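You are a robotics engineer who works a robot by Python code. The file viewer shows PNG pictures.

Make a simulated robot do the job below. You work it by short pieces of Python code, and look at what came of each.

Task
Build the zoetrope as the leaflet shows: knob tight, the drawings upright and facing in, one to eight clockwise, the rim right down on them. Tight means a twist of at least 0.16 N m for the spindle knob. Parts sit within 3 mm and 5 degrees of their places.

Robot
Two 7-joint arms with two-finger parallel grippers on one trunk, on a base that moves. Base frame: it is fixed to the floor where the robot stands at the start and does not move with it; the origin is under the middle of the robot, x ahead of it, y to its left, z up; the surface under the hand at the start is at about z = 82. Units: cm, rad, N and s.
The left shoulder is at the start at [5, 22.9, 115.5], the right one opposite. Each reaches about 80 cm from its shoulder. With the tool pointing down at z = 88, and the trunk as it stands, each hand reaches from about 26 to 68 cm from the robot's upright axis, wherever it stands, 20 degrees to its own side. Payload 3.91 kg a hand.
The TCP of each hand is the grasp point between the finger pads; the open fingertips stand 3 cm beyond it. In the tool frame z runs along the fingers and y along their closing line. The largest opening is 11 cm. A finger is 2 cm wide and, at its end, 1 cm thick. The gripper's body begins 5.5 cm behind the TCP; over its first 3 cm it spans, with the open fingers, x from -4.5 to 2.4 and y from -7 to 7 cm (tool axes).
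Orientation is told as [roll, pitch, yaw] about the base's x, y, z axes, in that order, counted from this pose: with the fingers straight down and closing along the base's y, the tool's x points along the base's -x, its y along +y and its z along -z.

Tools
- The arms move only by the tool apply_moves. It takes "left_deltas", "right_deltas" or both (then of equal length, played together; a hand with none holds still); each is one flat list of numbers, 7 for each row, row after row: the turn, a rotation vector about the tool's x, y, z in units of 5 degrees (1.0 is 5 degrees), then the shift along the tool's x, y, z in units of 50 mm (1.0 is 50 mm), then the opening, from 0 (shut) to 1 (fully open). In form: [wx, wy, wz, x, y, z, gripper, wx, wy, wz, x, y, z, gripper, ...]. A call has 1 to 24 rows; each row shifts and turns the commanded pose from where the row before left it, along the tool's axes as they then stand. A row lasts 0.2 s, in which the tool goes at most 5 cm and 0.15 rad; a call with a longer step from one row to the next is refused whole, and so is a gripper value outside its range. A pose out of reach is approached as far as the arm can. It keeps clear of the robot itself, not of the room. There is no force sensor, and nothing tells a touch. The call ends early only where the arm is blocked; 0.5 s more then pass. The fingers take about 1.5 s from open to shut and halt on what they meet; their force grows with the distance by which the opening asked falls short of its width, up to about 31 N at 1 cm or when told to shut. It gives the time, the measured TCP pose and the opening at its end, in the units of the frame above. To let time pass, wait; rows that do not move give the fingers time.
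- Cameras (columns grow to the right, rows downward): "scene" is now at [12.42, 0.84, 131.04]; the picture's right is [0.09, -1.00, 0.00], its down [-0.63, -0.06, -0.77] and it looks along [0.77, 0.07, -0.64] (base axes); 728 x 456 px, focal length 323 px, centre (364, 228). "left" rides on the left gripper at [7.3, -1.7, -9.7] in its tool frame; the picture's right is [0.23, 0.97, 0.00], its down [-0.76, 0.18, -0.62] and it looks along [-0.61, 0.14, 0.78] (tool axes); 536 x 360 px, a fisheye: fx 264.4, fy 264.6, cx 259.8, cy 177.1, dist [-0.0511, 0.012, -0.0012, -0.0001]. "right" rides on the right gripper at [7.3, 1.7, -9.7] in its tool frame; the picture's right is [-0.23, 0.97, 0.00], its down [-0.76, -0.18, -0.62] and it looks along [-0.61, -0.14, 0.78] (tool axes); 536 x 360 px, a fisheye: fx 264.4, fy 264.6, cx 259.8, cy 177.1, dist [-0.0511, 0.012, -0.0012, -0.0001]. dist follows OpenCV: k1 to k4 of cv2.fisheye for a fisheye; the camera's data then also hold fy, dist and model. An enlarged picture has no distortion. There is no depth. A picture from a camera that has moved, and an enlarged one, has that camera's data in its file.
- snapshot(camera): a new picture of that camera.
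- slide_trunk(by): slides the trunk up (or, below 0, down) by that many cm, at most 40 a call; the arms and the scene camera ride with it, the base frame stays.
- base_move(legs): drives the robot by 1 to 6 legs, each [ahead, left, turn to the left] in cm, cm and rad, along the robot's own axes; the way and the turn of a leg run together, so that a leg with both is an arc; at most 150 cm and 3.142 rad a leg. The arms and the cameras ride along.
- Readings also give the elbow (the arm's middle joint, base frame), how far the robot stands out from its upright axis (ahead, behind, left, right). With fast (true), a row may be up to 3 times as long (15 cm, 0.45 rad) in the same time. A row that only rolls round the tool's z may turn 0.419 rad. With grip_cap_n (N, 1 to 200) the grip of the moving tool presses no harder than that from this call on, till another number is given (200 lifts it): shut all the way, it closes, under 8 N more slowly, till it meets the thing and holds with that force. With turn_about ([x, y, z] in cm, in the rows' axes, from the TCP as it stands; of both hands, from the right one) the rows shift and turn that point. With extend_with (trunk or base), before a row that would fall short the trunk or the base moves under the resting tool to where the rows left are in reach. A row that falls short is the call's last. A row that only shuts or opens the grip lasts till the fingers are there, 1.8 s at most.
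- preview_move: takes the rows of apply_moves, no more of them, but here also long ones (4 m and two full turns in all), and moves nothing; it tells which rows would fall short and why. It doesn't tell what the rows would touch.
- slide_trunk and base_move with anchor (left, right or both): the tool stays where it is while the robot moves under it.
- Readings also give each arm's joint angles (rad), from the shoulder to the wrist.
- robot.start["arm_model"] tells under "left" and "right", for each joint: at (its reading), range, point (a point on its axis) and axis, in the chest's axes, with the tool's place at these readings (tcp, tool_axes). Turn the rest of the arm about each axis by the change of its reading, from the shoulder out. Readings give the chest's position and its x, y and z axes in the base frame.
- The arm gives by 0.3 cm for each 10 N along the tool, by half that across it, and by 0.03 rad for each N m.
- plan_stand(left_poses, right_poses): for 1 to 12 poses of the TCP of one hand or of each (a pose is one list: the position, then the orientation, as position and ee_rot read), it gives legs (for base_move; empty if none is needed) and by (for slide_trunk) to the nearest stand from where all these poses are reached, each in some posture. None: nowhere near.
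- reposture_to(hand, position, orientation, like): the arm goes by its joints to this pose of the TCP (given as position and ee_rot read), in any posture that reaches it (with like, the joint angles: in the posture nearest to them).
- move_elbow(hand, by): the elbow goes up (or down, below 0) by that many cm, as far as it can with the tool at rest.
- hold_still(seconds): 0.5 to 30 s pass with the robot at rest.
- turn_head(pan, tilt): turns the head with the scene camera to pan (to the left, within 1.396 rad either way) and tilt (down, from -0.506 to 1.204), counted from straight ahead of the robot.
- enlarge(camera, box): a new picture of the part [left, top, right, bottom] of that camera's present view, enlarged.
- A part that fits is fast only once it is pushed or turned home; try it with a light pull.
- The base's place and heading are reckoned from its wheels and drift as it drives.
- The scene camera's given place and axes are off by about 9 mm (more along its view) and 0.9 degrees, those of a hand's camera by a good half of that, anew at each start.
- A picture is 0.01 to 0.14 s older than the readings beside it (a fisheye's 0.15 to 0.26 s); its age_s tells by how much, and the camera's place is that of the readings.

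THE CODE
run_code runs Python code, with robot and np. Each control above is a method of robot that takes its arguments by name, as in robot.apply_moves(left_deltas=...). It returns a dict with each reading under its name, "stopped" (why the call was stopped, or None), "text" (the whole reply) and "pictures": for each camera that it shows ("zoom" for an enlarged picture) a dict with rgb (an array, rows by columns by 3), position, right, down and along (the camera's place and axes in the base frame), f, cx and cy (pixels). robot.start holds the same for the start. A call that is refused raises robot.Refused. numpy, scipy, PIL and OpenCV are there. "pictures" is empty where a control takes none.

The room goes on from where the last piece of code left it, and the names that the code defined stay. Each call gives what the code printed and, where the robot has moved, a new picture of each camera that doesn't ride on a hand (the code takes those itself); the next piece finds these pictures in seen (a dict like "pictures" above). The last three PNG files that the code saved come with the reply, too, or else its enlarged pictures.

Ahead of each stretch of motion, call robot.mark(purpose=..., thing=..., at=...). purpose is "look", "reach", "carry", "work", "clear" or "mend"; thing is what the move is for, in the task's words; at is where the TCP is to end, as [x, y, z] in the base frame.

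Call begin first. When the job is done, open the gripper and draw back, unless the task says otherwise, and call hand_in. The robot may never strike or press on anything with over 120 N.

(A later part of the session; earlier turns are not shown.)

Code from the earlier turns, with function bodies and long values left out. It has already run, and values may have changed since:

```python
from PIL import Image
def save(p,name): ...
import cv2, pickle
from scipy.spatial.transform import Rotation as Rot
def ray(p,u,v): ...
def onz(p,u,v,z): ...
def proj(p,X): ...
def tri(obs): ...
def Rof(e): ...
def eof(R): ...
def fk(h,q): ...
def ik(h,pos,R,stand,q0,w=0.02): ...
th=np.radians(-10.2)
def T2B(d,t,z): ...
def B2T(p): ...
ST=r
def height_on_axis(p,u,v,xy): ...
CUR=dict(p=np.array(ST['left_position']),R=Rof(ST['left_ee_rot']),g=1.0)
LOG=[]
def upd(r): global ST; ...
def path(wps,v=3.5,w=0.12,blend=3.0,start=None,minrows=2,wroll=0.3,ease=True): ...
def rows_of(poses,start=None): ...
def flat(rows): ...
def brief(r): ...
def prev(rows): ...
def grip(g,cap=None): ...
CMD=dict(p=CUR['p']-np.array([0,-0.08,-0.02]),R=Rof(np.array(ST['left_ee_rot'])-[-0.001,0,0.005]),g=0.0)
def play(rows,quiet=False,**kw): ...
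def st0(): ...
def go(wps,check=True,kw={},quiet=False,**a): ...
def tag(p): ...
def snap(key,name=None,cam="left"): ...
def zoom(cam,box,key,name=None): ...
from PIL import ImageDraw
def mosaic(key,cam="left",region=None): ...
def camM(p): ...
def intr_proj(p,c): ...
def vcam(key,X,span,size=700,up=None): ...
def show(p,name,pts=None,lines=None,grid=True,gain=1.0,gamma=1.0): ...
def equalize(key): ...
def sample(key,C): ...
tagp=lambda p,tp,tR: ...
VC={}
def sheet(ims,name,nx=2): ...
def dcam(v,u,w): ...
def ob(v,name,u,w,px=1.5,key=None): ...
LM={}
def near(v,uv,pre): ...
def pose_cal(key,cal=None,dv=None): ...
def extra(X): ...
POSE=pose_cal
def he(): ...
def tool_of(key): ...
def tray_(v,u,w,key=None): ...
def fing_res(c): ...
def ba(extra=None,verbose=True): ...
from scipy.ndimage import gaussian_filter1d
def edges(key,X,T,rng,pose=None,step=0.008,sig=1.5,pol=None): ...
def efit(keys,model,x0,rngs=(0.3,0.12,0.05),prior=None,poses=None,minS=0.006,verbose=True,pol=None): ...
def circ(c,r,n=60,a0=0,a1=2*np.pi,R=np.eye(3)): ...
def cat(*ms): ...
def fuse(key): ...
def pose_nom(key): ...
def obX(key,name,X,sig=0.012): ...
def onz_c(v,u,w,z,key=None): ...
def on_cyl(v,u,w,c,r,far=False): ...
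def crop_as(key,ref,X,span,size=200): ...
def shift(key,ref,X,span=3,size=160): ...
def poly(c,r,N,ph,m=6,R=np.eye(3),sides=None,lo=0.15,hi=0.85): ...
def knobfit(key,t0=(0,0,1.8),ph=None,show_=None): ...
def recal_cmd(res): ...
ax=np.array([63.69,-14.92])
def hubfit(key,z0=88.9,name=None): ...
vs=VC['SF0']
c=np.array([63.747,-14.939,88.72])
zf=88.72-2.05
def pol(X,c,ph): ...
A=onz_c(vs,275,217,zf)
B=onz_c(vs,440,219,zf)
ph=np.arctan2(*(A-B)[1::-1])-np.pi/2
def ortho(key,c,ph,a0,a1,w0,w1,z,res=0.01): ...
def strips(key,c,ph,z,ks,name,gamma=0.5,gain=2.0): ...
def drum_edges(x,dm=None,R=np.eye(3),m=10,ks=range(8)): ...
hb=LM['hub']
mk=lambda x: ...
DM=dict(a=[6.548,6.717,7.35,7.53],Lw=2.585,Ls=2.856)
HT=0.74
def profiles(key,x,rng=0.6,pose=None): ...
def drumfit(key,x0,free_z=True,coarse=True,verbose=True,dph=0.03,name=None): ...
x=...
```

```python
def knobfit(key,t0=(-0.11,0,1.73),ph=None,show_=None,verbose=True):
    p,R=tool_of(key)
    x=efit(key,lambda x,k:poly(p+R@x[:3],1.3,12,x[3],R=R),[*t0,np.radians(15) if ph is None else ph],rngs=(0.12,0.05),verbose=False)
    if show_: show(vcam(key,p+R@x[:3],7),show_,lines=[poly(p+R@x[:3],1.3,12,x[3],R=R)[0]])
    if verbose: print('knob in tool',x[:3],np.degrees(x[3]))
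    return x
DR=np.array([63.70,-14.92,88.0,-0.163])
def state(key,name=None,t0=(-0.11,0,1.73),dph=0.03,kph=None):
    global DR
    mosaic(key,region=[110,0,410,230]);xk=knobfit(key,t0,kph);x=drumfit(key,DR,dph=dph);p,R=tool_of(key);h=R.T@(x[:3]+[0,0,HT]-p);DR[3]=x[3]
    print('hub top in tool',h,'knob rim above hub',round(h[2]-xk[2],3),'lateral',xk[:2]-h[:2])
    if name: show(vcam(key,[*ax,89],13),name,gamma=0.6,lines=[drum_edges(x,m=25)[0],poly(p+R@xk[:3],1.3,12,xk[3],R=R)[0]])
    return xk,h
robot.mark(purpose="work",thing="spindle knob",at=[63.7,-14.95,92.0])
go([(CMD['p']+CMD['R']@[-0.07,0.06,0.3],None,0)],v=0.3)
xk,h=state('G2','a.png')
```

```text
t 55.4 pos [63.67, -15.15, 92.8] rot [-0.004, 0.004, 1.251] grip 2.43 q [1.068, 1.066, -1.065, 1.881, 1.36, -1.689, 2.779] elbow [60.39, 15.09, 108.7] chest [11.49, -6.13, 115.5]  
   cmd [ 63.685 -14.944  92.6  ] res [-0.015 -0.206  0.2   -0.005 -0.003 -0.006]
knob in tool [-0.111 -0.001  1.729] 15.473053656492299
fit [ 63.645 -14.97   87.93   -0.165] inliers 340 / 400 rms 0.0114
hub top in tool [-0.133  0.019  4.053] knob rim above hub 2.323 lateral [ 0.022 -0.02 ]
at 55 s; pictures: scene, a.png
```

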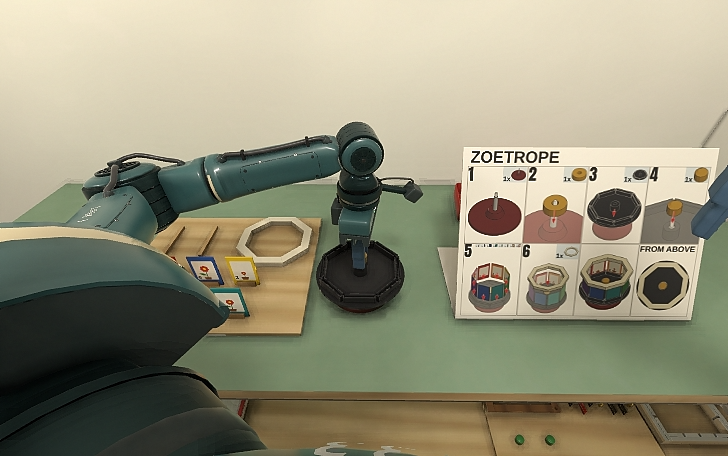

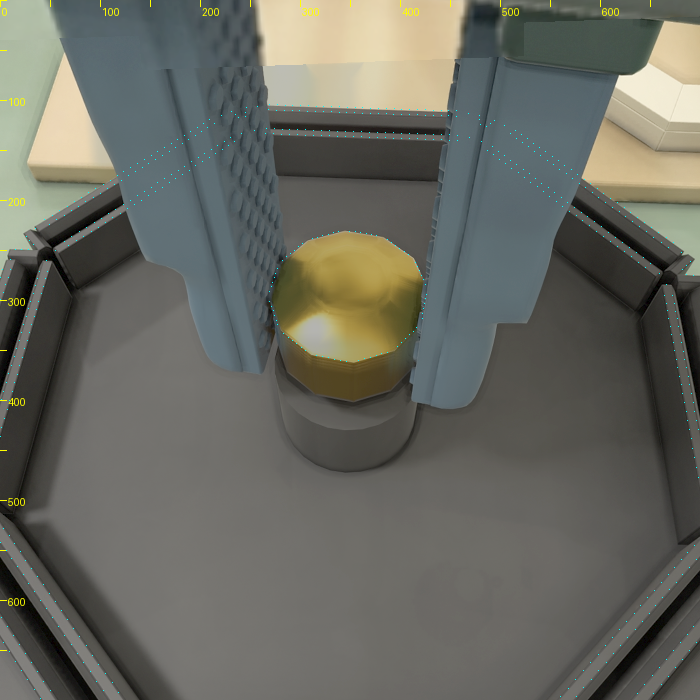

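```python
def twist(ang,c,dz=0.0,g=None,step=0.3,quiet=False,**kw):
    """turn about the tool's z through the tool point c (x,y); ang>0 is clockwise from above"""
    g=CMD['g'] if g is None else g
    N=int(np.ceil(abs(ang)/step))+1;w=np.ones(N);w[0]=w[-1]=0.5;w=w/w.sum();rows=[[0,0,ang*k/np.radians(5),0,0,dz*k/5,g] for k in w]
    c3=np.array([c[0],c[1],0.]);r=None
    for i in range(0,N,24):
        ch=rows[i:i+24];r=robot.apply_moves(left_deltas=flat(ch),turn_about=[float(x) for x in c3],**kw);upd(r);LOG.append(r)
        for q in ch:
            A=CMD['p']+CMD['R']@c3+CMD['R']@np.array(q[3:6])*5;CMD['R']=CMD['R']@Rot.from_rotvec(np.array(q[:3])*np.radians(5)).as_matrix();CMD['p']=A-CMD['R']@c3;CMD['g']=g
        extra_=[l for l in r['text'].split('\n') if not any(l.startswith(k) for k in ('t:','left_','right_','trunk t','robot x','stands','chest','head','left joints allow','right joints allow'))]
        if extra_ or r['stopped']: print('CUT SHORT',extra_);break
    if not quiet: brief(r);print('   cmd',CMD['p'],'res',np.r_[CUR['p']-CMD['p'],Rot.from_matrix(CUR['R']@CMD['R'].T).as_rotvec()])
    return r
print([l for l in ST['text'].split('\n') if 'allow' in l])
try:
    r=twist(5.55,[-0.11,0])
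    xk,h=state('G3','a.png')
except robot.Refused as e: print('refused',e)
```

```text
["left joints allow a turn about the tool's z of: [5.76, -0.175]"]
t 59.9 pos [63.62, -15.07, 92.35] rot [0.0, 0.001, 1.984] grip 2.43 q [1.229, 1.096, -1.279, 1.878, 1.419, -1.6, -2.759] elbow [60.6, 14.83, 110.48] chest [11.54, -6.14, 115.51]  
   cmd [ 63.764 -14.94   92.6  ] res [-0.144 -0.13  -0.25  -0.001 -0.    -0.006]
knob in tool [-0.128  0.004  1.772] 16.12526247715441
fit [ 63.589 -14.837  88.067  -0.187] inliers 327 / 400 rms 0.0102
hub top in tool [-0.2   -0.017  3.666] knob rim above hub 1.894 lateral [0.072 0.022]
at 60 s; pictures: scene, a.png
```

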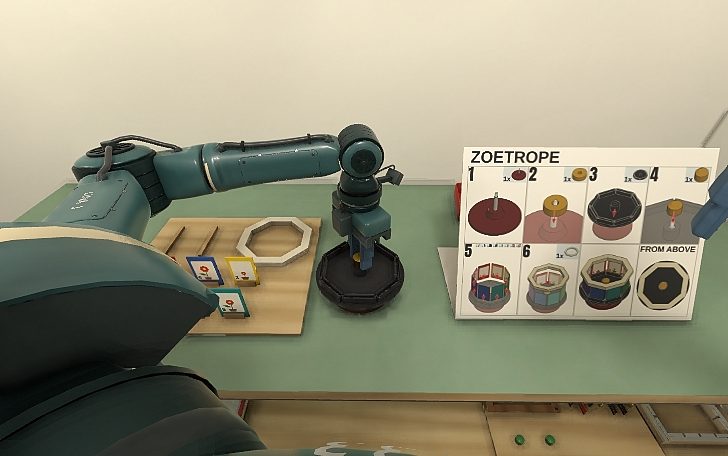

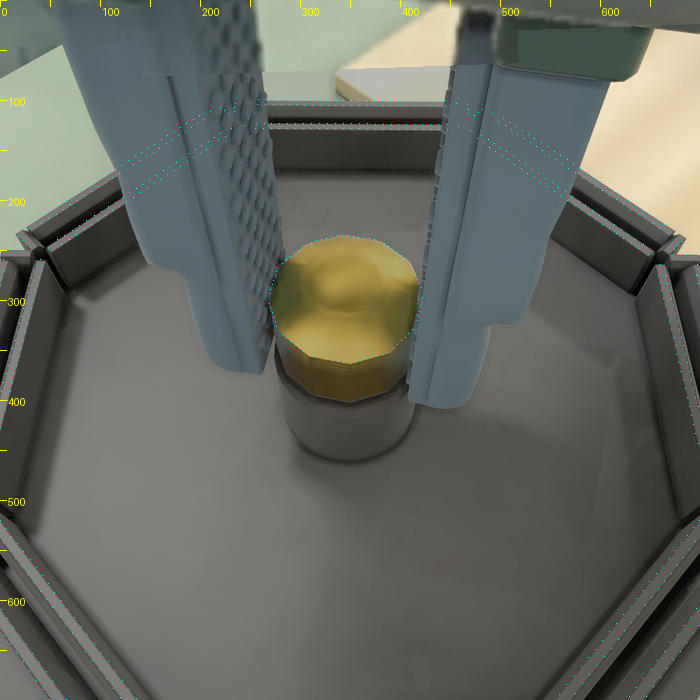

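```python
print([l for l in ST['text'].split('\n') if 'allow' in l])
play([[0,0,0,0,0,0.22/5,0.0]],quiet=True)
grip(0.31)
r=twist(-np.radians(329),[-0.12,0],step=0.4)
print([l for l in ST['text'].split('\n') if 'allow' in l])
xk,h=state('G4','a.png',kph=np.radians(15))
```

```text
["left joints allow a turn about the tool's z of: [0.175, -5.76]"]
t 60.9 pos [63.8, -14.89, 92.27] rot [-0.001, 0.001, 1.992] grip 3.44 q [1.225, 1.1, -1.278, 1.878, 1.417, -1.597, -2.756] elbow [60.67, 15.09, 110.53] chest [11.52, -6.1, 115.51]  
   cmd [ 63.764 -14.94   92.38 ] res [ 0.036  0.05  -0.11  -0.001 -0.001  0.002]
t 64.4 pos [63.71, -15.04, 92.36] rot [-0.003, -0.003, 1.448] grip 3.44 q [1.052, 1.059, -1.054, 1.88, 1.347, -1.7, 2.974] elbow [60.02, 15.01, 107.94] chest [11.44, -5.9, 115.47]  
   cmd [ 63.701 -14.949  92.38 ] res [ 0.009 -0.091 -0.02   0.003 -0.003 -0.001]
["left joints allow a turn about the tool's z of: [5.934, 0.0]"]
knob in tool [0.004 0.058 1.781] 12.64561224227246
fit [ 63.655 -14.905  87.971  -0.143] inliers 259 / 400 rms 0.0132
hub top in tool [-0.044  0.04   3.632] knob rim above hub 1.85 lateral [0.049 0.018]
at 64 s; pictures: scene, a.png
```

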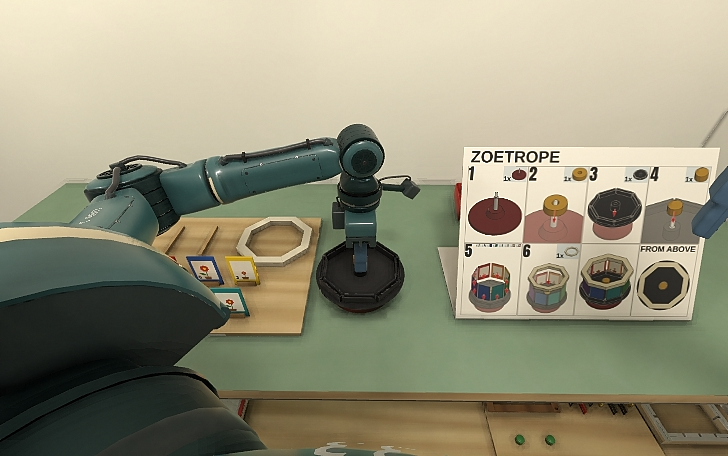

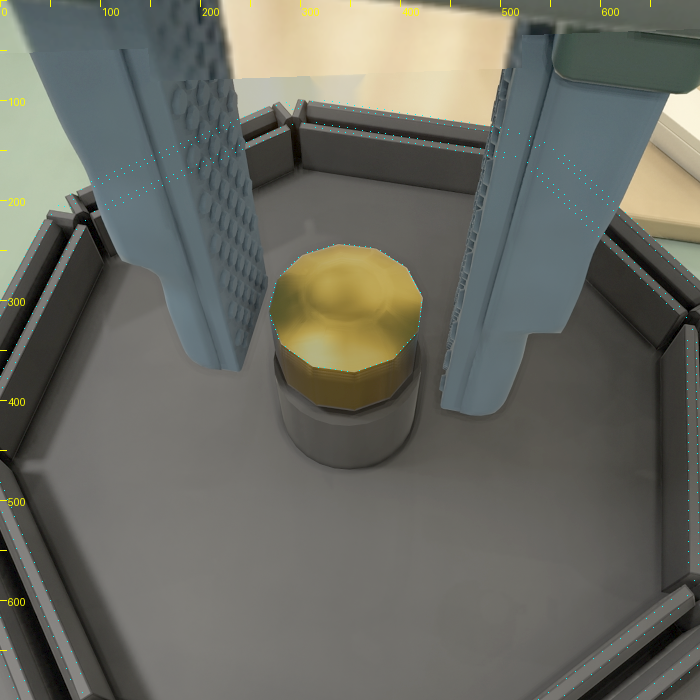

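```python
play([[0,0,0.2,0,0.05/5,0,0.27]],quiet=True)
grip(0.0)
r=twist(np.radians(250),[0,0],dz=0.0,step=0.3) if False else None
N=16;w=np.ones(N);w[0]=w[-1]=0.5;w/=w.sum()
rows=[[0,0,0,0,0,0.2/5,0]]+[[0,0,250*k/5,0,0,0,0] for k in w]
rows=rows[:9]+[[0,0,0,0,0,0.2/5,0]]+rows[9:]
try:
    t=robot.preview_move(left_deltas=flat([[0,0,250*k/5,0,0,0.4*k/5,0] for k in w]));print(t['text'])
except Exception as e: print(e)
N=31;w=np.ones(N);w[0]=w[-1]=0.5;w/=w.sum()
r=twist(np.radians(250),[0,0],dz=0.42,step=0.146)
xk,h=state('G5','a.png',t0=(0,0,1.78),dph=0.06)
```

```text
t 65.5 pos [63.67, -15.04, 92.35] rot [-0.003, -0.004, 1.43] grip 2.46 q [1.052, 1.059, -1.054, 1.88, 1.349, -1.698, 2.955] elbow [60.02, 15.01, 107.94] chest [11.44, -5.9, 115.47]  
   cmd [ 63.651 -14.943  92.38 ] res [ 0.019 -0.097 -0.03   0.004 -0.004 -0.001]
every row is in reach
t 72.4 pos [63.76, -14.93, 92.24] rot [0.003, -0.001, -2.935] grip 2.46 q [1.173, 1.091, -1.216, 1.878, 1.398, -1.621, -1.401] elbow [60.55, 14.86, 110.34] chest [11.5, -5.95, 115.51]  
   cmd [ 63.651 -14.943  91.96 ] res [ 0.109  0.013  0.28  -0.003  0.    -0.003]
knob in tool [-0.028  0.011  1.813] 13.520261574727328
fit [ 63.634 -14.957  87.867  -0.194] inliers 335 / 400 rms 0.0099
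hub top in tool [-0.033 -0.017  3.581] knob rim above hub 1.768 lateral [0.005 0.028]
at 72 s; pictures: scene, a.png
```

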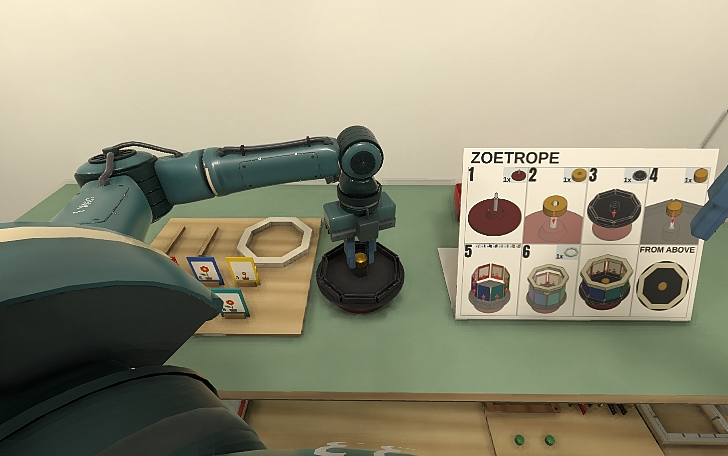

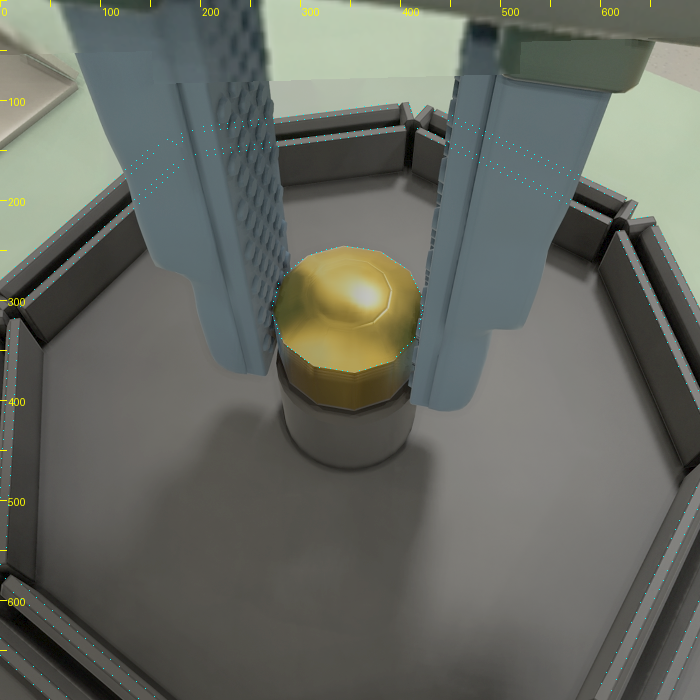

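```python
p,R=tool_of('G5')
def kb(key,xk):
    p,R=tool_of(key)
    return efit(key,lambda x,k:poly(p+R@(xk[:3]+[0,0,x[0]]),1.3,12,xk[3],R=R,sides=[-2,-1,0]),[1.4],rngs=(0.15,0.06),minS=0.002)
kb('G5',xk)
for k in ('G2','G3','G4'):
    x_=knobfit(k,verbose=False,t0=(0,0.05,1.78) if k=='G4' else (-0.11,0,1.73));kb(k,x_)
x=drumfit('G4',[63.65,-14.92,87.95,-0.187]);p,R=tool_of('G4');print(R.T@(x[:3]+[0,0,HT]-p))
mosaic('SG5','scene',region=[300,225,422,320])
vs=vcam('SG5',[*ax,89],7);show(vs,'a.png',gamma=0.6)
vs=vcam('SG5',[*ax,85],19);show(vs,'b.png',gamma=0.6)
```

```text
fit [1.403] inliers 18 / 18 rms 0.0036
fit [1.37] inliers 16 / 18 rms 0.0034
fit [1.387] inliers 18 / 18 rms 0.0022
fit [1.407] inliers 18 / 18 rms 0.0123
fit [ 63.656 -14.904  87.968  -0.143] inliers 277 / 400 rms 0.0146
[-0.045  0.039  3.634]
at 72 s; pictures: a.png, b.png
```

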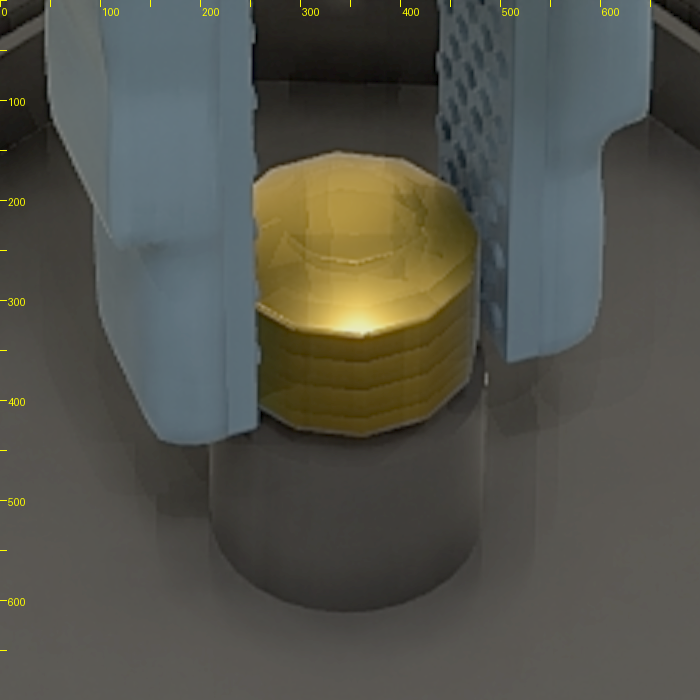

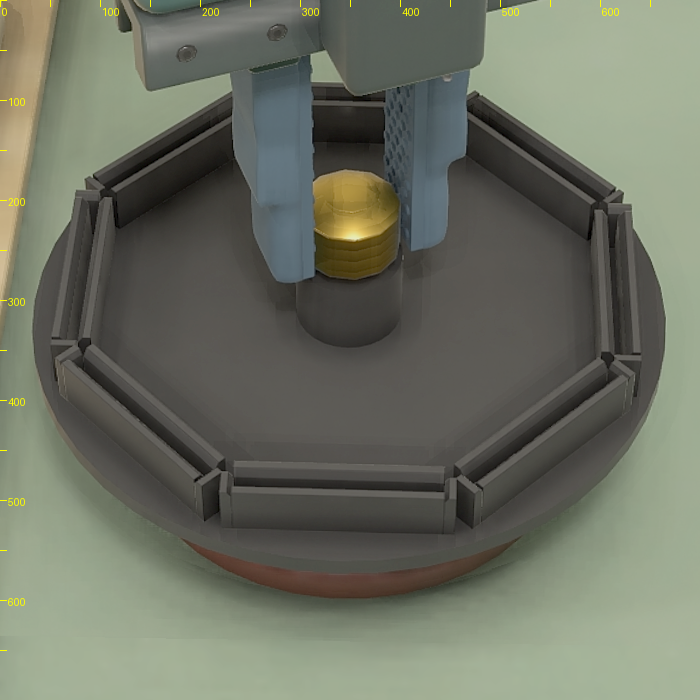

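```python
r=twist(1.5,[0,0],step=0.35)
def regrip(back,lift,cap):
    play([[0,0,0,0,0,-lift/5,0.0]],quiet=True) if abs(lift)>0.02 else None
    grip(0.31)
    twist(-back,[0,0],step=0.4)
    grip(0.0,cap=cap)
regrip(np.radians(330),0.25,18)
play([[0,0,0,0,0,0.2/5,0.0]],quiet=True)
r=twist(np.radians(330),[0,0],step=0.35)
xk,h=state('G6','a.png',t0=(0,0,1.78),dph=0.06)
```

```text
t 73.9 pos [63.75, -14.95, 92.22] rot [0.004, 0.001, 1.846] grip 2.46 q [1.222, 1.096, -1.272, 1.876, 1.417, -1.6, -2.899] elbow [60.6, 14.86, 110.45] chest [11.46, -6.02, 115.31]  
   cmd [ 63.651 -14.943  91.96 ] res [ 0.099 -0.007  0.26  -0.002  0.004 -0.005]
t 74.9 pos [63.76, -14.94, 92.22] rot [0.001, -0.001, 1.856] grip 3.47 q [1.222, 1.098, -1.272, 1.878, 1.419, -1.602, -2.889] elbow [60.6, 14.86, 110.45] chest [11.57, -5.86, 115.45]  
   cmd [ 63.651 -14.943  92.21 ] res [0.109 0.003 0.01  0.001 0.001 0.005]
t 78.5 pos [63.73, -14.94, 92.21] rot [-0.004, -0.001, 1.331] grip 3.47 q [1.049, 1.061, -1.059, 1.881, 1.346, -1.686, 2.855] elbow [60.46, 14.83, 107.98] chest [11.45, -5.95, 115.73]  
   cmd [ 63.651 -14.943  92.21 ] res [ 0.079  0.003 -0.     0.    -0.004  0.003]
t 79.5 pos [63.74, -14.93, 92.21] rot [-0.004, -0.001, 1.331] grip 2.5 q [1.049, 1.063, -1.059, 1.881, 1.346, -1.686, 2.855] elbow [60.46, 14.83, 107.98] chest [11.46, -5.95, 115.73]  
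   cmd [ 63.651 -14.943  92.21 ] res [ 0.089  0.013 -0.     0.    -0.004  0.003]
t 83.9 pos [63.6, -14.92, 92.13] rot [-0.004, -0.004, 1.849] grip 2.49 q [1.227, 1.096, -1.288, 1.878, 1.414, -1.597, -2.89] elbow [61.09, 14.94, 110.72] chest [11.47, -5.98, 115.75]  
   cmd [ 63.651 -14.943  92.01 ] res [-0.051  0.023  0.12   0.005 -0.003 -0.002]
knob in tool [-0.003  0.001  1.779] 14.138548927615949
fit [ 63.603 -14.865  87.908  -0.194] inliers 327 / 400 rms 0.0111
hub top in tool [-0.042 -0.016  3.457] knob rim above hub 1.678 lateral [0.039 0.018]
at 84 s; pictures: scene, a.png
```

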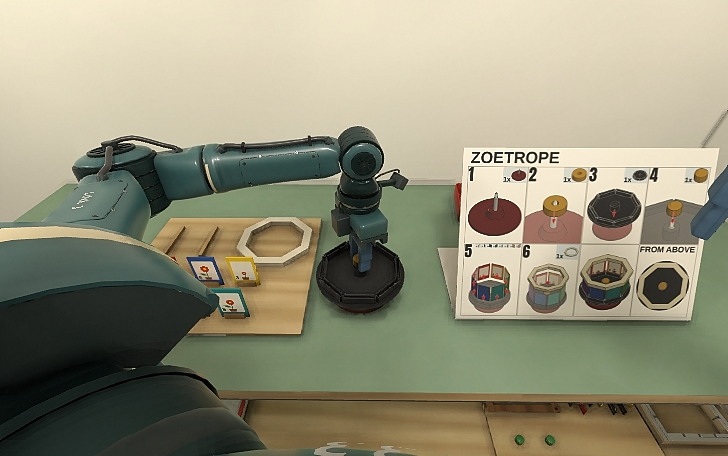

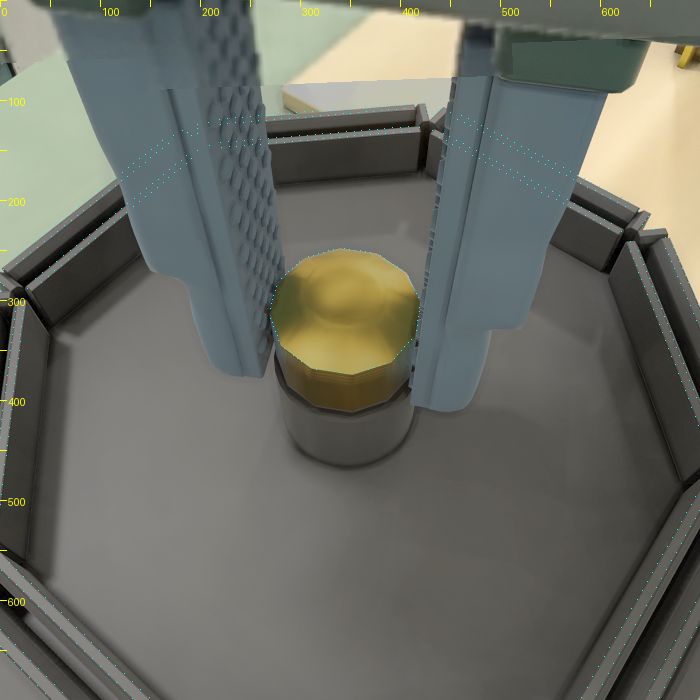

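```python
regrip(np.radians(330),0.12,18)
play([[0,0,0,0,0,0.24/5,0.0]],quiet=True)
r=twist(np.radians(330),[0,0],step=0.35)
xk,h=state('G7','a.png',t0=(0,0,1.78),dph=0.06)
```

```text
t 85.0 pos [63.6, -14.94, 92.13] rot [-0.002, -0.006, 1.851] grip 3.44 q [1.227, 1.094, -1.286, 1.878, 1.414, -1.599, -2.89] elbow [60.68, 14.93, 110.97] chest [11.5, -5.99, 115.74]  
   cmd [ 63.651 -14.943  92.13 ] res [-0.051  0.003 -0.     0.006 -0.    -0.   ]
t 88.8 pos [63.56, -14.94, 92.14] rot [0.002, 0.0, 1.326] grip 3.44 q [1.056, 1.061, -1.059, 1.878, 1.358, -1.691, 2.85] elbow [60.31, 15.05, 107.69] chest [11.54, -5.91, 115.33]  
   cmd [ 63.651 -14.943  92.13 ] res [-0.091  0.003  0.01   0.     0.002 -0.002]
t 89.5 pos [63.61, -14.95, 92.14] rot [0.002, 0.0, 1.328] grip 2.49 q [1.056, 1.061, -1.059, 1.876, 1.358, -1.693, 2.85] elbow [60.38, 14.86, 108.02] chest [11.54, -5.91, 115.33]  
   cmd [ 63.651 -14.943  92.13 ] res [-0.041 -0.007  0.01   0.     0.002  0.   ]
t 93.9 pos [63.76, -14.88, 92.01] rot [-0.001, 0.001, 1.852] grip 2.49 q [1.229, 1.096, -1.299, 1.874, 1.414, -1.587, -2.89] elbow [60.74, 15.13, 110.82] chest [11.5, -5.89, 115.69]  
   cmd [ 63.651 -14.943  91.89 ] res [ 0.109  0.063  0.12  -0.001 -0.001  0.001]
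knob in tool [-0.028  0.004  1.77 ] 14.166625810494805
fit [ 63.653 -14.832  87.907  -0.23 ] inliers 342 / 400 rms 0.0095
hub top in tool [-0.084 -0.014  3.363] knob rim above hub 1.593 lateral [0.056 0.018]
at 94 s; pictures: scene, a.png
```

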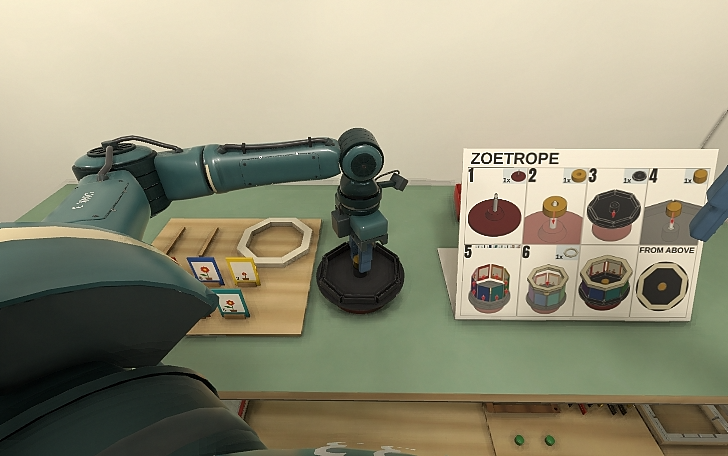

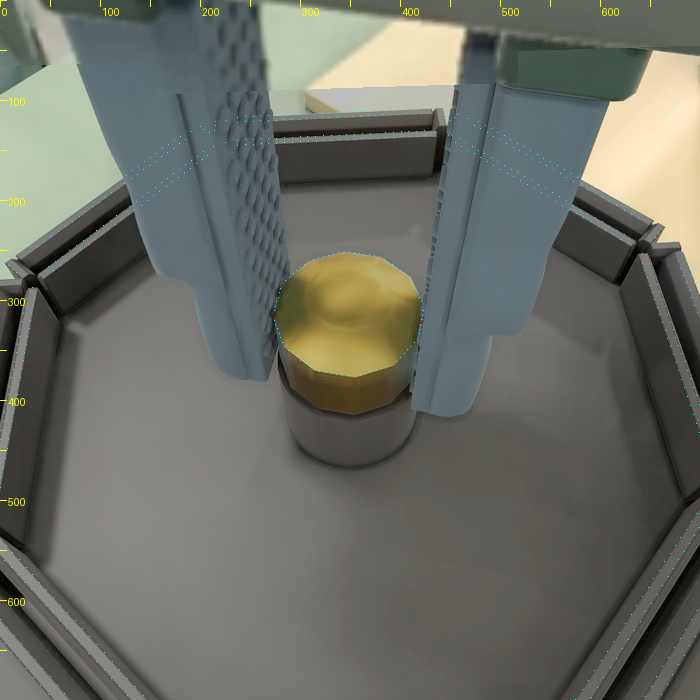

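```python
regrip(np.radians(330),0.12,18)
play([[0,0,0,0,0,0.24/5,0.0]],quiet=True)
r=twist(np.radians(90),[0,0],step=0.25)
xk,h=state('G8','a.png',t0=(0,0,1.78),dph=0.39)
mosaic('SG8','scene',region=[300,225,422,320]);print(drumfit('SG8',[*ax,87.85,DR[3]],dph=0.05))
```

```text
t 94.8 pos [63.75, -14.87, 92.01] rot [-0.001, 0.001, 1.854] grip 3.39 q [1.229, 1.096, -1.295, 1.876, 1.414, -1.588, -2.89] elbow [60.74, 15.13, 110.82] chest [11.54, -5.9, 115.68]  
   cmd [ 63.651 -14.943  92.01 ] res [ 0.099  0.073 -0.    -0.001 -0.001  0.003]
t 98.4 pos [63.81, -14.86, 92.02] rot [0.007, 0.001, 1.33] grip 3.39 q [1.038, 1.058, -1.049, 1.871, 1.347, -1.691, 2.847] elbow [60.21, 14.45, 108.11] chest [11.55, -6.02, 115.61]  
   cmd [ 63.651 -14.943  92.01 ] res [0.159 0.083 0.01  0.001 0.007 0.002]
t 99.1 pos [63.74, -14.86, 92.03] rot [-0.001, 0.0, 1.33] grip 2.48 q [1.038, 1.059, -1.051, 1.878, 1.342, -1.689, 2.852] elbow [60.31, 14.9, 108.11] chest [11.52, -6.02, 115.61]  
   cmd [ 63.651 -14.943  92.01 ] res [ 0.089  0.083  0.02  -0.    -0.001  0.002]
t 101.7 pos [63.74, -14.83, 91.99] rot [-0.004, 0.0, -0.242] grip 2.48 q [1.115, 1.082, -1.147, 1.88, 1.377, -1.644, 1.286] elbow [60.19, 14.96, 109.13] chest [11.47, -5.91, 115.5]  
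   cmd [ 63.651 -14.943  91.77 ] res [ 0.089  0.113  0.22  -0.004  0.001  0.001]
knob in tool [-0.005 -0.002  1.765] 13.920261695150664
fit [ 63.736 -14.884  87.878  -0.182] inliers 330 / 400 rms 0.0097
hub top in tool [-0.059  0.042  3.34 ] knob rim above hub 1.575 lateral [ 0.055 -0.044]
fit [ 63.935 -14.912  87.797  -0.177] inliers 341 / 400 rms 0.0124
[ 63.935 -14.912  87.797  -0.177]
at 102 s; pictures: scene, a.png
```

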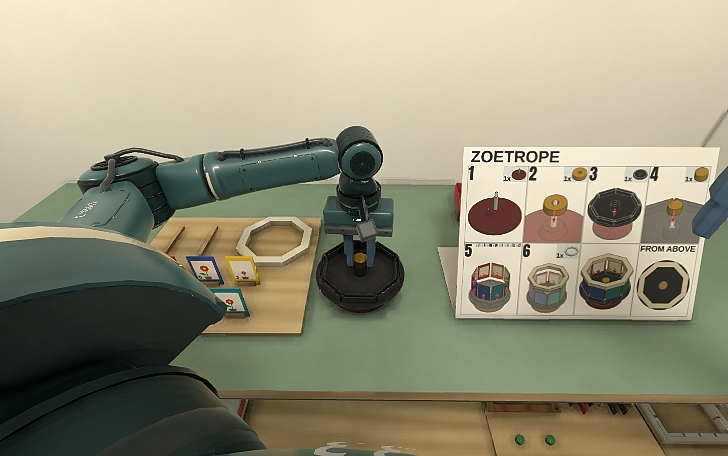

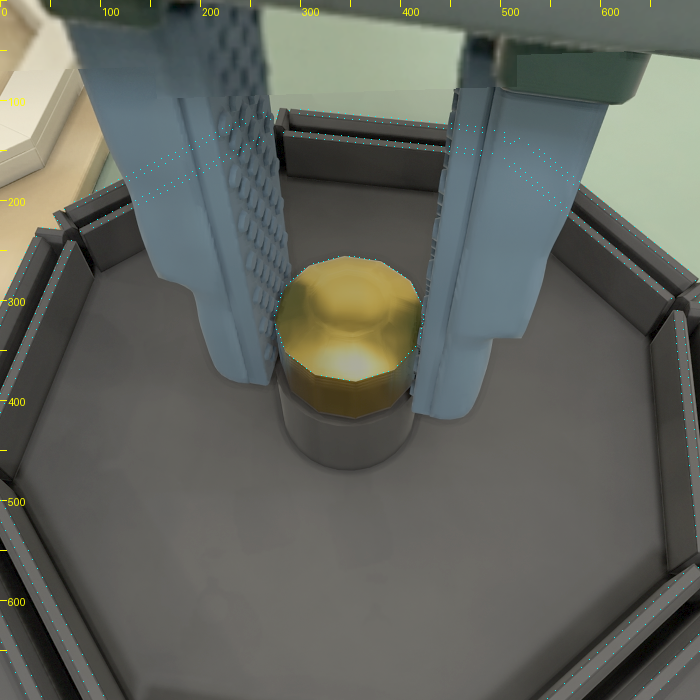

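```python
r=twist(np.radians(68),[0,0],step=0.25)
xk,h=state('G9','a.png',t0=(0,0,1.78),dph=0.39)
```

```text
t 103.2 pos [63.74, -14.83, 91.97] rot [0.004, 0.002, -1.425] grip 2.48 q [1.166, 1.086, -1.206, 1.878, 1.393, -1.63, 0.11] elbow [60.89, 14.83, 109.8] chest [11.54, -5.82, 115.33]  
   cmd [ 63.651 -14.943  91.77 ] res [ 0.089  0.113  0.2    0.003 -0.004  0.005]
knob in tool [-0.003  0.004  1.755] 14.20561251241955
fit [ 63.717 -14.895  87.897  -0.211] inliers 333 / 400 rms 0.0115
hub top in tool [-0.02   0.027  3.318] knob rim above hub 1.563 lateral [ 0.017 -0.023]
at 103 s; pictures: scene, a.png
```

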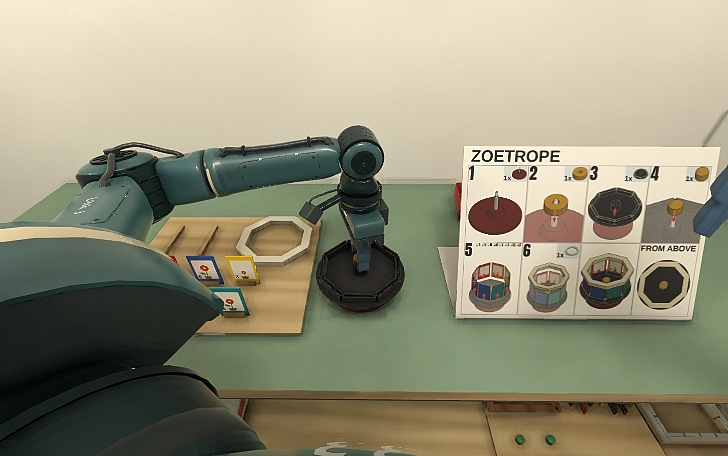

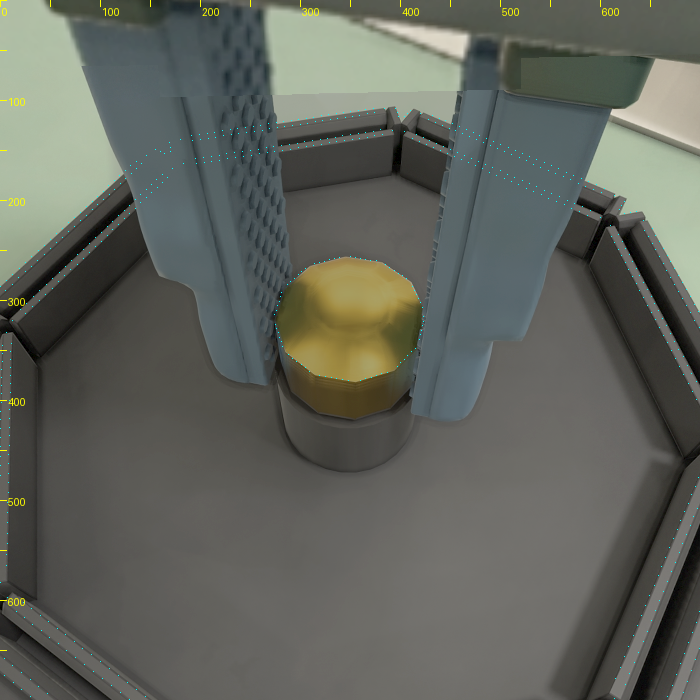

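```python
mosaic('SG9','scene',region=[300,255,422,331])
ims=[]
for k in ('SF0','SG5','SG8','SG9'):
    I=ortho(k,[*ax,0],th+np.pi,4.3,7.0,-5,5,82.7,res=0.0143)[::-1,::-1];G_=I[:,:,0];G_=(G_-np.percentile(G_,25))/(np.percentile(G_,99)-np.percentile(G_,25))
    ims.append(Image.fromarray((255*np.clip(G_,0,1)).astype(np.uint8)).convert('RGB'))
sheet(ims,'a.png',nx=1)
for i,r in enumerate(LOG[-40:]): print(r['t'],r['left_ee_rot'][2],r['left_joint angles'][6],r['left_grip_width'])
```

```text
34.7 -1.751 -1.426 4.27
35.5 -1.751 -1.426 2.74
39.8 -1.751 -0.22 2.76
41.9 -1.749 -0.229 2.76
42.7 -1.749 -0.23 4.23
46.2 -0.174 0.492 4.23
47.9 -0.023 0.672 3.97
48.6 -0.014 0.688 3.24
49.2 -0.014 0.688 2.45
53.1 1.253 2.789 2.43
54.6 1.253 2.78 2.43
55.4 1.251 2.779 2.43
59.9 1.984 -2.759 2.43
60.2 1.984 -2.761 2.43
60.9 1.992 -2.756 3.44
64.4 1.448 2.974 3.44
64.9 1.432 2.955 2.93
65.5 1.43 2.955 2.46
70.7 -1.992 -0.457 2.46
72.4 -2.935 -1.401 2.46
73.9 1.846 -2.899 2.46
74.3 1.846 -2.899 2.46
74.9 1.856 -2.889 3.47
78.5 1.331 2.855 3.47
79.5 1.331 2.855 2.5
79.9 1.331 2.855 2.49
83.9 1.849 -2.89 2.49
84.4 1.849 -2.892 2.49
85.0 1.851 -2.89 3.44
88.8 1.326 2.85 3.44
89.5 1.328 2.85 2.49
89.9 1.328 2.85 2.49
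93.9 1.852 -2.89 2.49
94.2 1.847 -2.894 2.49
94.8 1.854 -2.89 3.39
98.4 1.33 2.847 3.39
99.1 1.33 2.852 2.48
99.5 1.33 2.85 2.48
101.7 -0.242 1.286 2.48
103.2 -1.425 0.11 2.48
at 103 s; pictures: a.png
```

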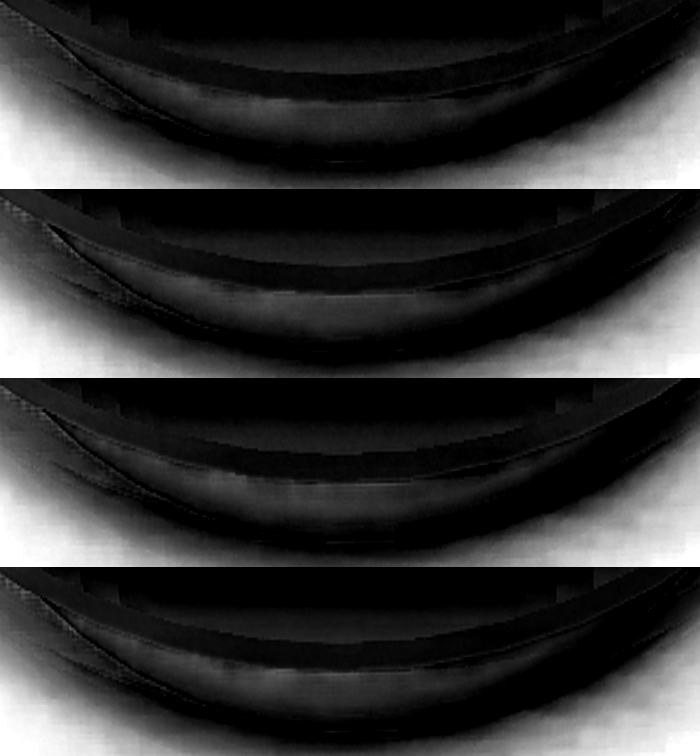

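```python
r=twist(np.radians(160),[0,0],step=0.25)
xk,h=state('G10','a.png',t0=(0,0,1.78),dph=0.39)
```

```text
t 106.1 pos [63.66, -14.87, 91.82] rot [0.001, 0.0, 2.068] grip 2.49 q [1.222, 1.096, -1.29, 1.874, 1.412, -1.587, -2.679] elbow [60.96, 14.99, 110.6] chest [11.49, -6.06, 115.54]  
   cmd [ 63.651 -14.943  91.77 ] res [ 0.009  0.073  0.05  -0.     0.001  0.007]
knob in tool [-0.054 -0.001  1.602] 13.816442329362856
fit [ 63.59  -14.792  87.95   -0.212] inliers 328 / 400 rms 0.0109
hub top in tool [-0.121 -0.027  3.163] knob rim above hub 1.561 lateral [0.067 0.026]
at 106 s; pictures: scene, a.png
```

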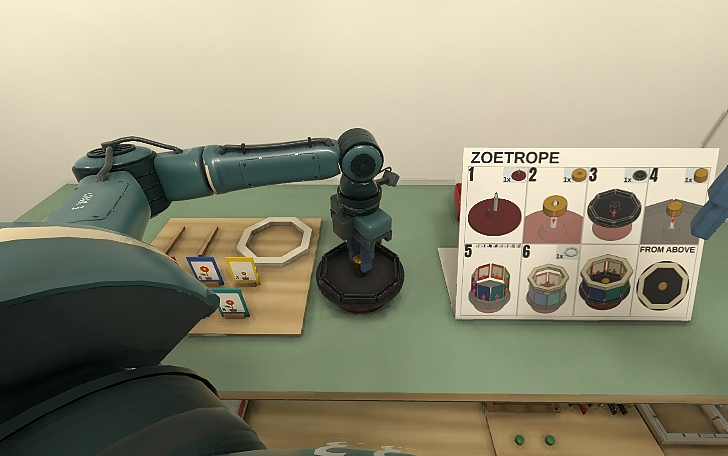

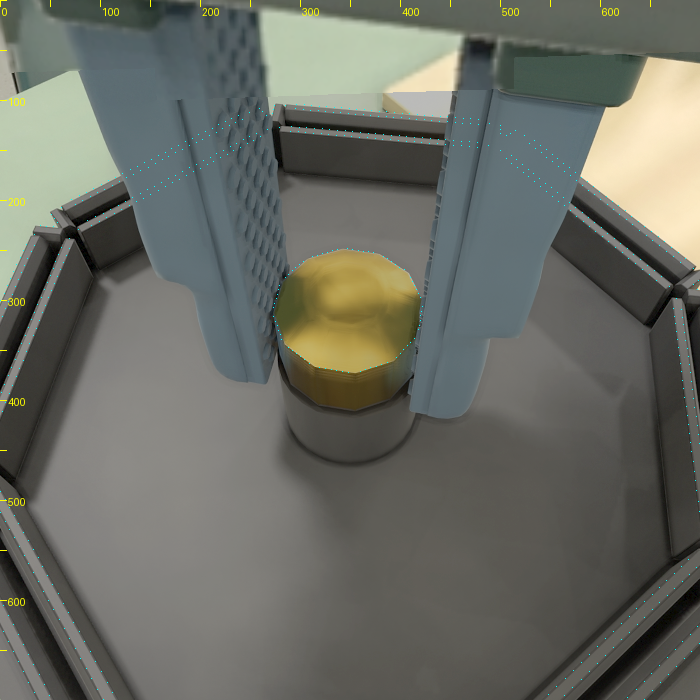

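```python
ims=[]
for k in ('G4','G6','G7','G8','G9','G10'):
    x=drumfit(k,[*ax,87.9,-0.2],dph=0.06,verbose=False)
    I=ortho(k,x[:2],th,-6.5,6.5,-6.5,6.5,x[2]-1.3,res=13/400).mean(2);Lg=np.log(I+5);Hh=cv2.GaussianBlur(Lg,(0,0),1.5)-cv2.GaussianBlur(Lg,(0,0),14)
    im=Image.fromarray(np.clip(128+Hh*2000,0,255).astype(np.uint8)).convert('RGB');ImageDraw.Draw(im).text((3,3),k,fill=(255,255,0));ims.append(im)
sheet(ims,'a.png',nx=3)
```

```text
at 106 s; pictures: a.png
```

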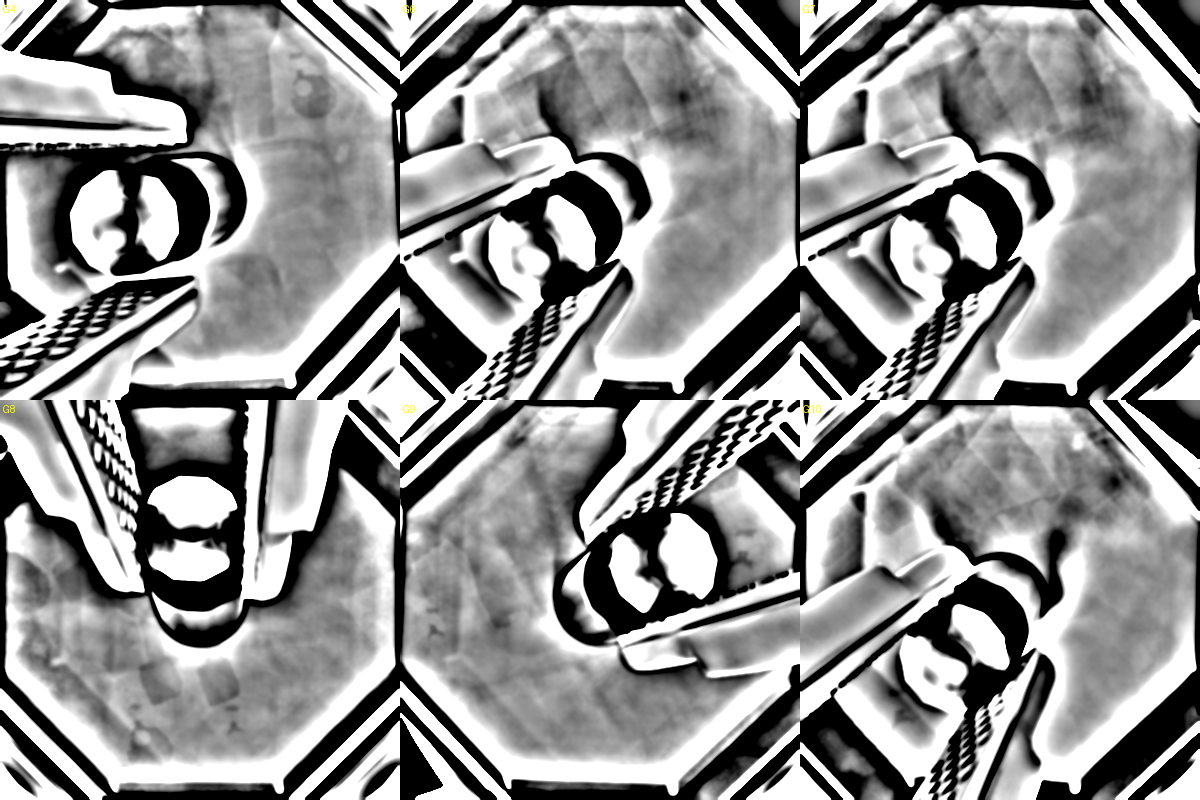

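```python
grip(0.31,cap=200)
play([[0,0,0,0,0,-0.3/5,0.31]],quiet=True)
twist(-np.radians(179),[0,0],step=0.4)
grip(0.0)
xk,h=state('G11',t0=(0,0,1.88),dph=0.06)
play([[0,0,0,0,0,0.23/5,0.0],[0,0,0,0,0,0.23/5,0.0]])
r=twist(np.radians(20),[0,0],step=0.08)
xk,h=state('G12','a.png',t0=(0,0,1.85),dph=0.39)
```

```text
t 106.6 pos [63.68, -14.83, 91.81] rot [0.001, 0.0, 2.068] grip 3.36 q [1.22, 1.096, -1.288, 1.874, 1.412, -1.587, -2.679] elbow [60.96, 14.99, 110.6] chest [11.5, -6.04, 115.54]  
   cmd [ 63.651 -14.943  91.77 ] res [ 0.029  0.113  0.04  -0.     0.001  0.007]
t 109.3 pos [63.82, -14.99, 92.2] rot [0.005, 0.0, -1.089] grip 3.36 q [1.131, 1.08, -1.168, 1.876, 1.379, -1.642, 0.443] elbow [60.41, 15.13, 109.55] chest [11.5, -6.04, 115.52]  
   cmd [ 63.651 -14.943  92.07 ] res [ 0.169 -0.047  0.13   0.002 -0.004  0.009]
t 109.8 pos [63.78, -15.01, 92.2] rot [0.0, 0.0, -1.098] grip 2.42 q [1.133, 1.08, -1.168, 1.878, 1.379, -1.642, 0.435] elbow [60.41, 15.13, 109.55] chest [11.49, -6.04, 115.52]  
   cmd [ 63.651 -14.943  92.07 ] res [ 0.129 -0.067  0.13   0.    -0.     0.   ]
knob in tool [ 0.061 -0.004  1.871] 10.5106153298769
fit [ 63.729 -14.951  87.992  -0.175] inliers 329 / 400 rms 0.0098
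hub top in tool [0.016 0.04  3.429] knob rim above hub 1.558 lateral [ 0.045 -0.043]
t 110.4 pos [63.78, -15.0, 92.2] rot [0.002, -0.002, -1.098] grip 2.39 q [1.129, 1.08, -1.168, 1.876, 1.377, -1.641, 0.435] elbow [60.6, 14.94, 109.15] chest [11.44, -5.99, 115.57]  
   cmd [ 63.651 -14.943  91.61 ] res [ 0.129 -0.057  0.59  -0.001 -0.003  0.   ]
t 112.0 pos [63.6, -14.93, 92.02] rot [-0.001, -0.001, -1.431] grip 2.47 q [1.133, 1.08, -1.173, 1.874, 1.381, -1.637, 0.099] elbow [60.65, 14.94, 109.46] chest [11.44, -5.99, 115.56]  
   cmd [ 63.651 -14.943  91.61 ] res [-0.051  0.013  0.41  -0.001  0.001  0.016]
knob in tool [ 0.154 -0.017  1.626] 25.516981445376466
fit [ 63.625 -14.923  87.837  -0.178] inliers 343 / 400 rms 0.0108
hub top in tool [0.032 0.035 3.32 ] knob rim above hub 1.694 lateral [ 0.122 -0.052]
at 112 s; pictures: scene, a.png
```

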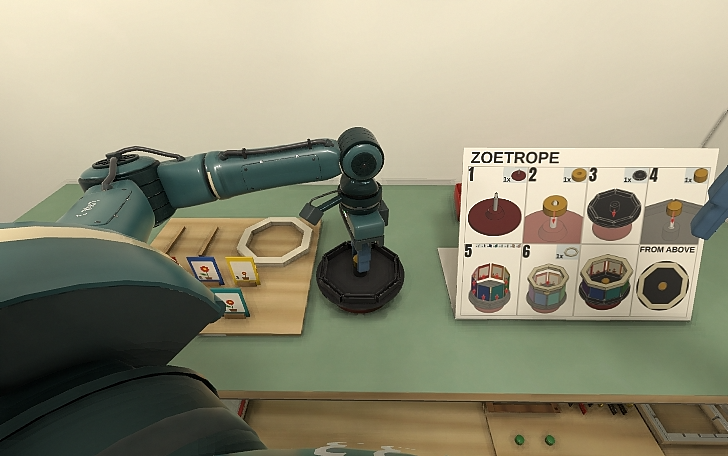

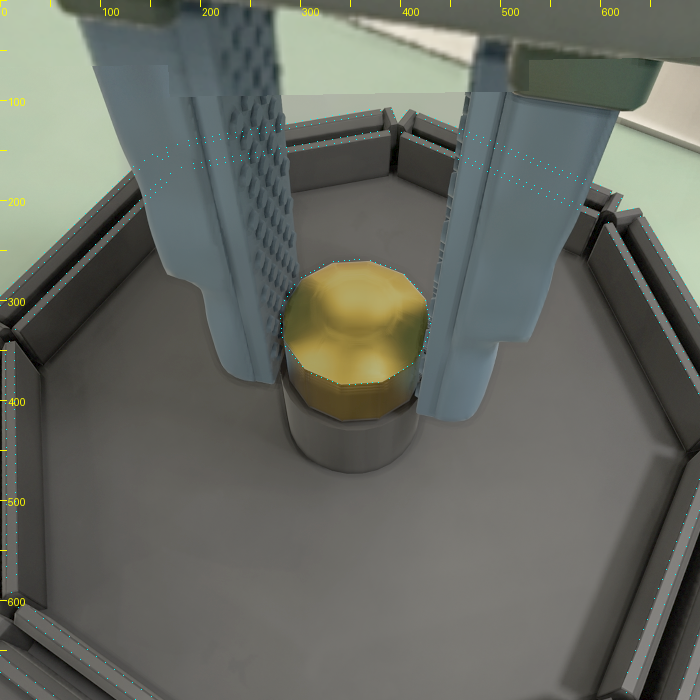

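```python
xk=knobfit('G12',t0=(0.08,0,1.76),ph=np.radians(-4.5));print(h[2]-xk[2])
for a0 in (-8,-2,3): knobfit('G12',t0=(0.08,0,1.76),ph=np.radians(a0))
# cards: corner picks in the views over the tray
vl,vr=VC['F0l'],VC['F0r']
top={8:(vl,(138,252),(267,216)),4:(vl,(113,485),(258,470)),7:(vl,(335,464),(543,442)),2:(vr,(72,437),(305,450)),5:(vr,(390,456),(552,465)),3:(vr,(381,194),(523,226)),6:(vr,(113,131),(307,176))}
for z in (89.7,):
    for k,(v,a,b) in top.items():
        A=onz_c(v,*a,z);B=onz_c(v,*b,z);print(k,B2T(A),B2T(B),np.linalg.norm(A-B))
print(1,B2T(onz_c(vl,510,145,89.7)))
```

```text
knob in tool [ 0.061 -0.004  1.772] -2.0648065970644542
1.5477752458208547
knob in tool [ 0.065 -0.006  1.765] -1.8957421033030468
knob in tool [ 0.064 -0.006  1.767] -1.9155522718991733
knob in tool [ 0.064 -0.005  1.769] -1.952097655609457
8 [18.783 43.742 89.7  ] [18.796 38.507 89.7  ] 5.235471501838446
4 [10.926 43.632 89.7  ] [11.025 38.408 89.7  ] 5.224492394715364
7 [11.019 36.08  89.7  ] [11.134 30.921 89.7  ] 5.159925290899563
2 [11.146 28.595 89.7  ] [11.25  23.371 89.7  ] 5.225207672701351
5 [11.264 21.062 89.7  ] [11.365 15.852 89.7  ] 5.210845806496565
3 [19.056 21.175 89.7  ] [19.174 16.    89.7  ] 5.1756691763595235
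6 [18.961 28.692 89.7  ] [19.046 23.504 89.7  ] 5.189455305786694
1 [18.909 31.02  89.7  ]
at 112 s; pictures: none, as the robot has not moved
```

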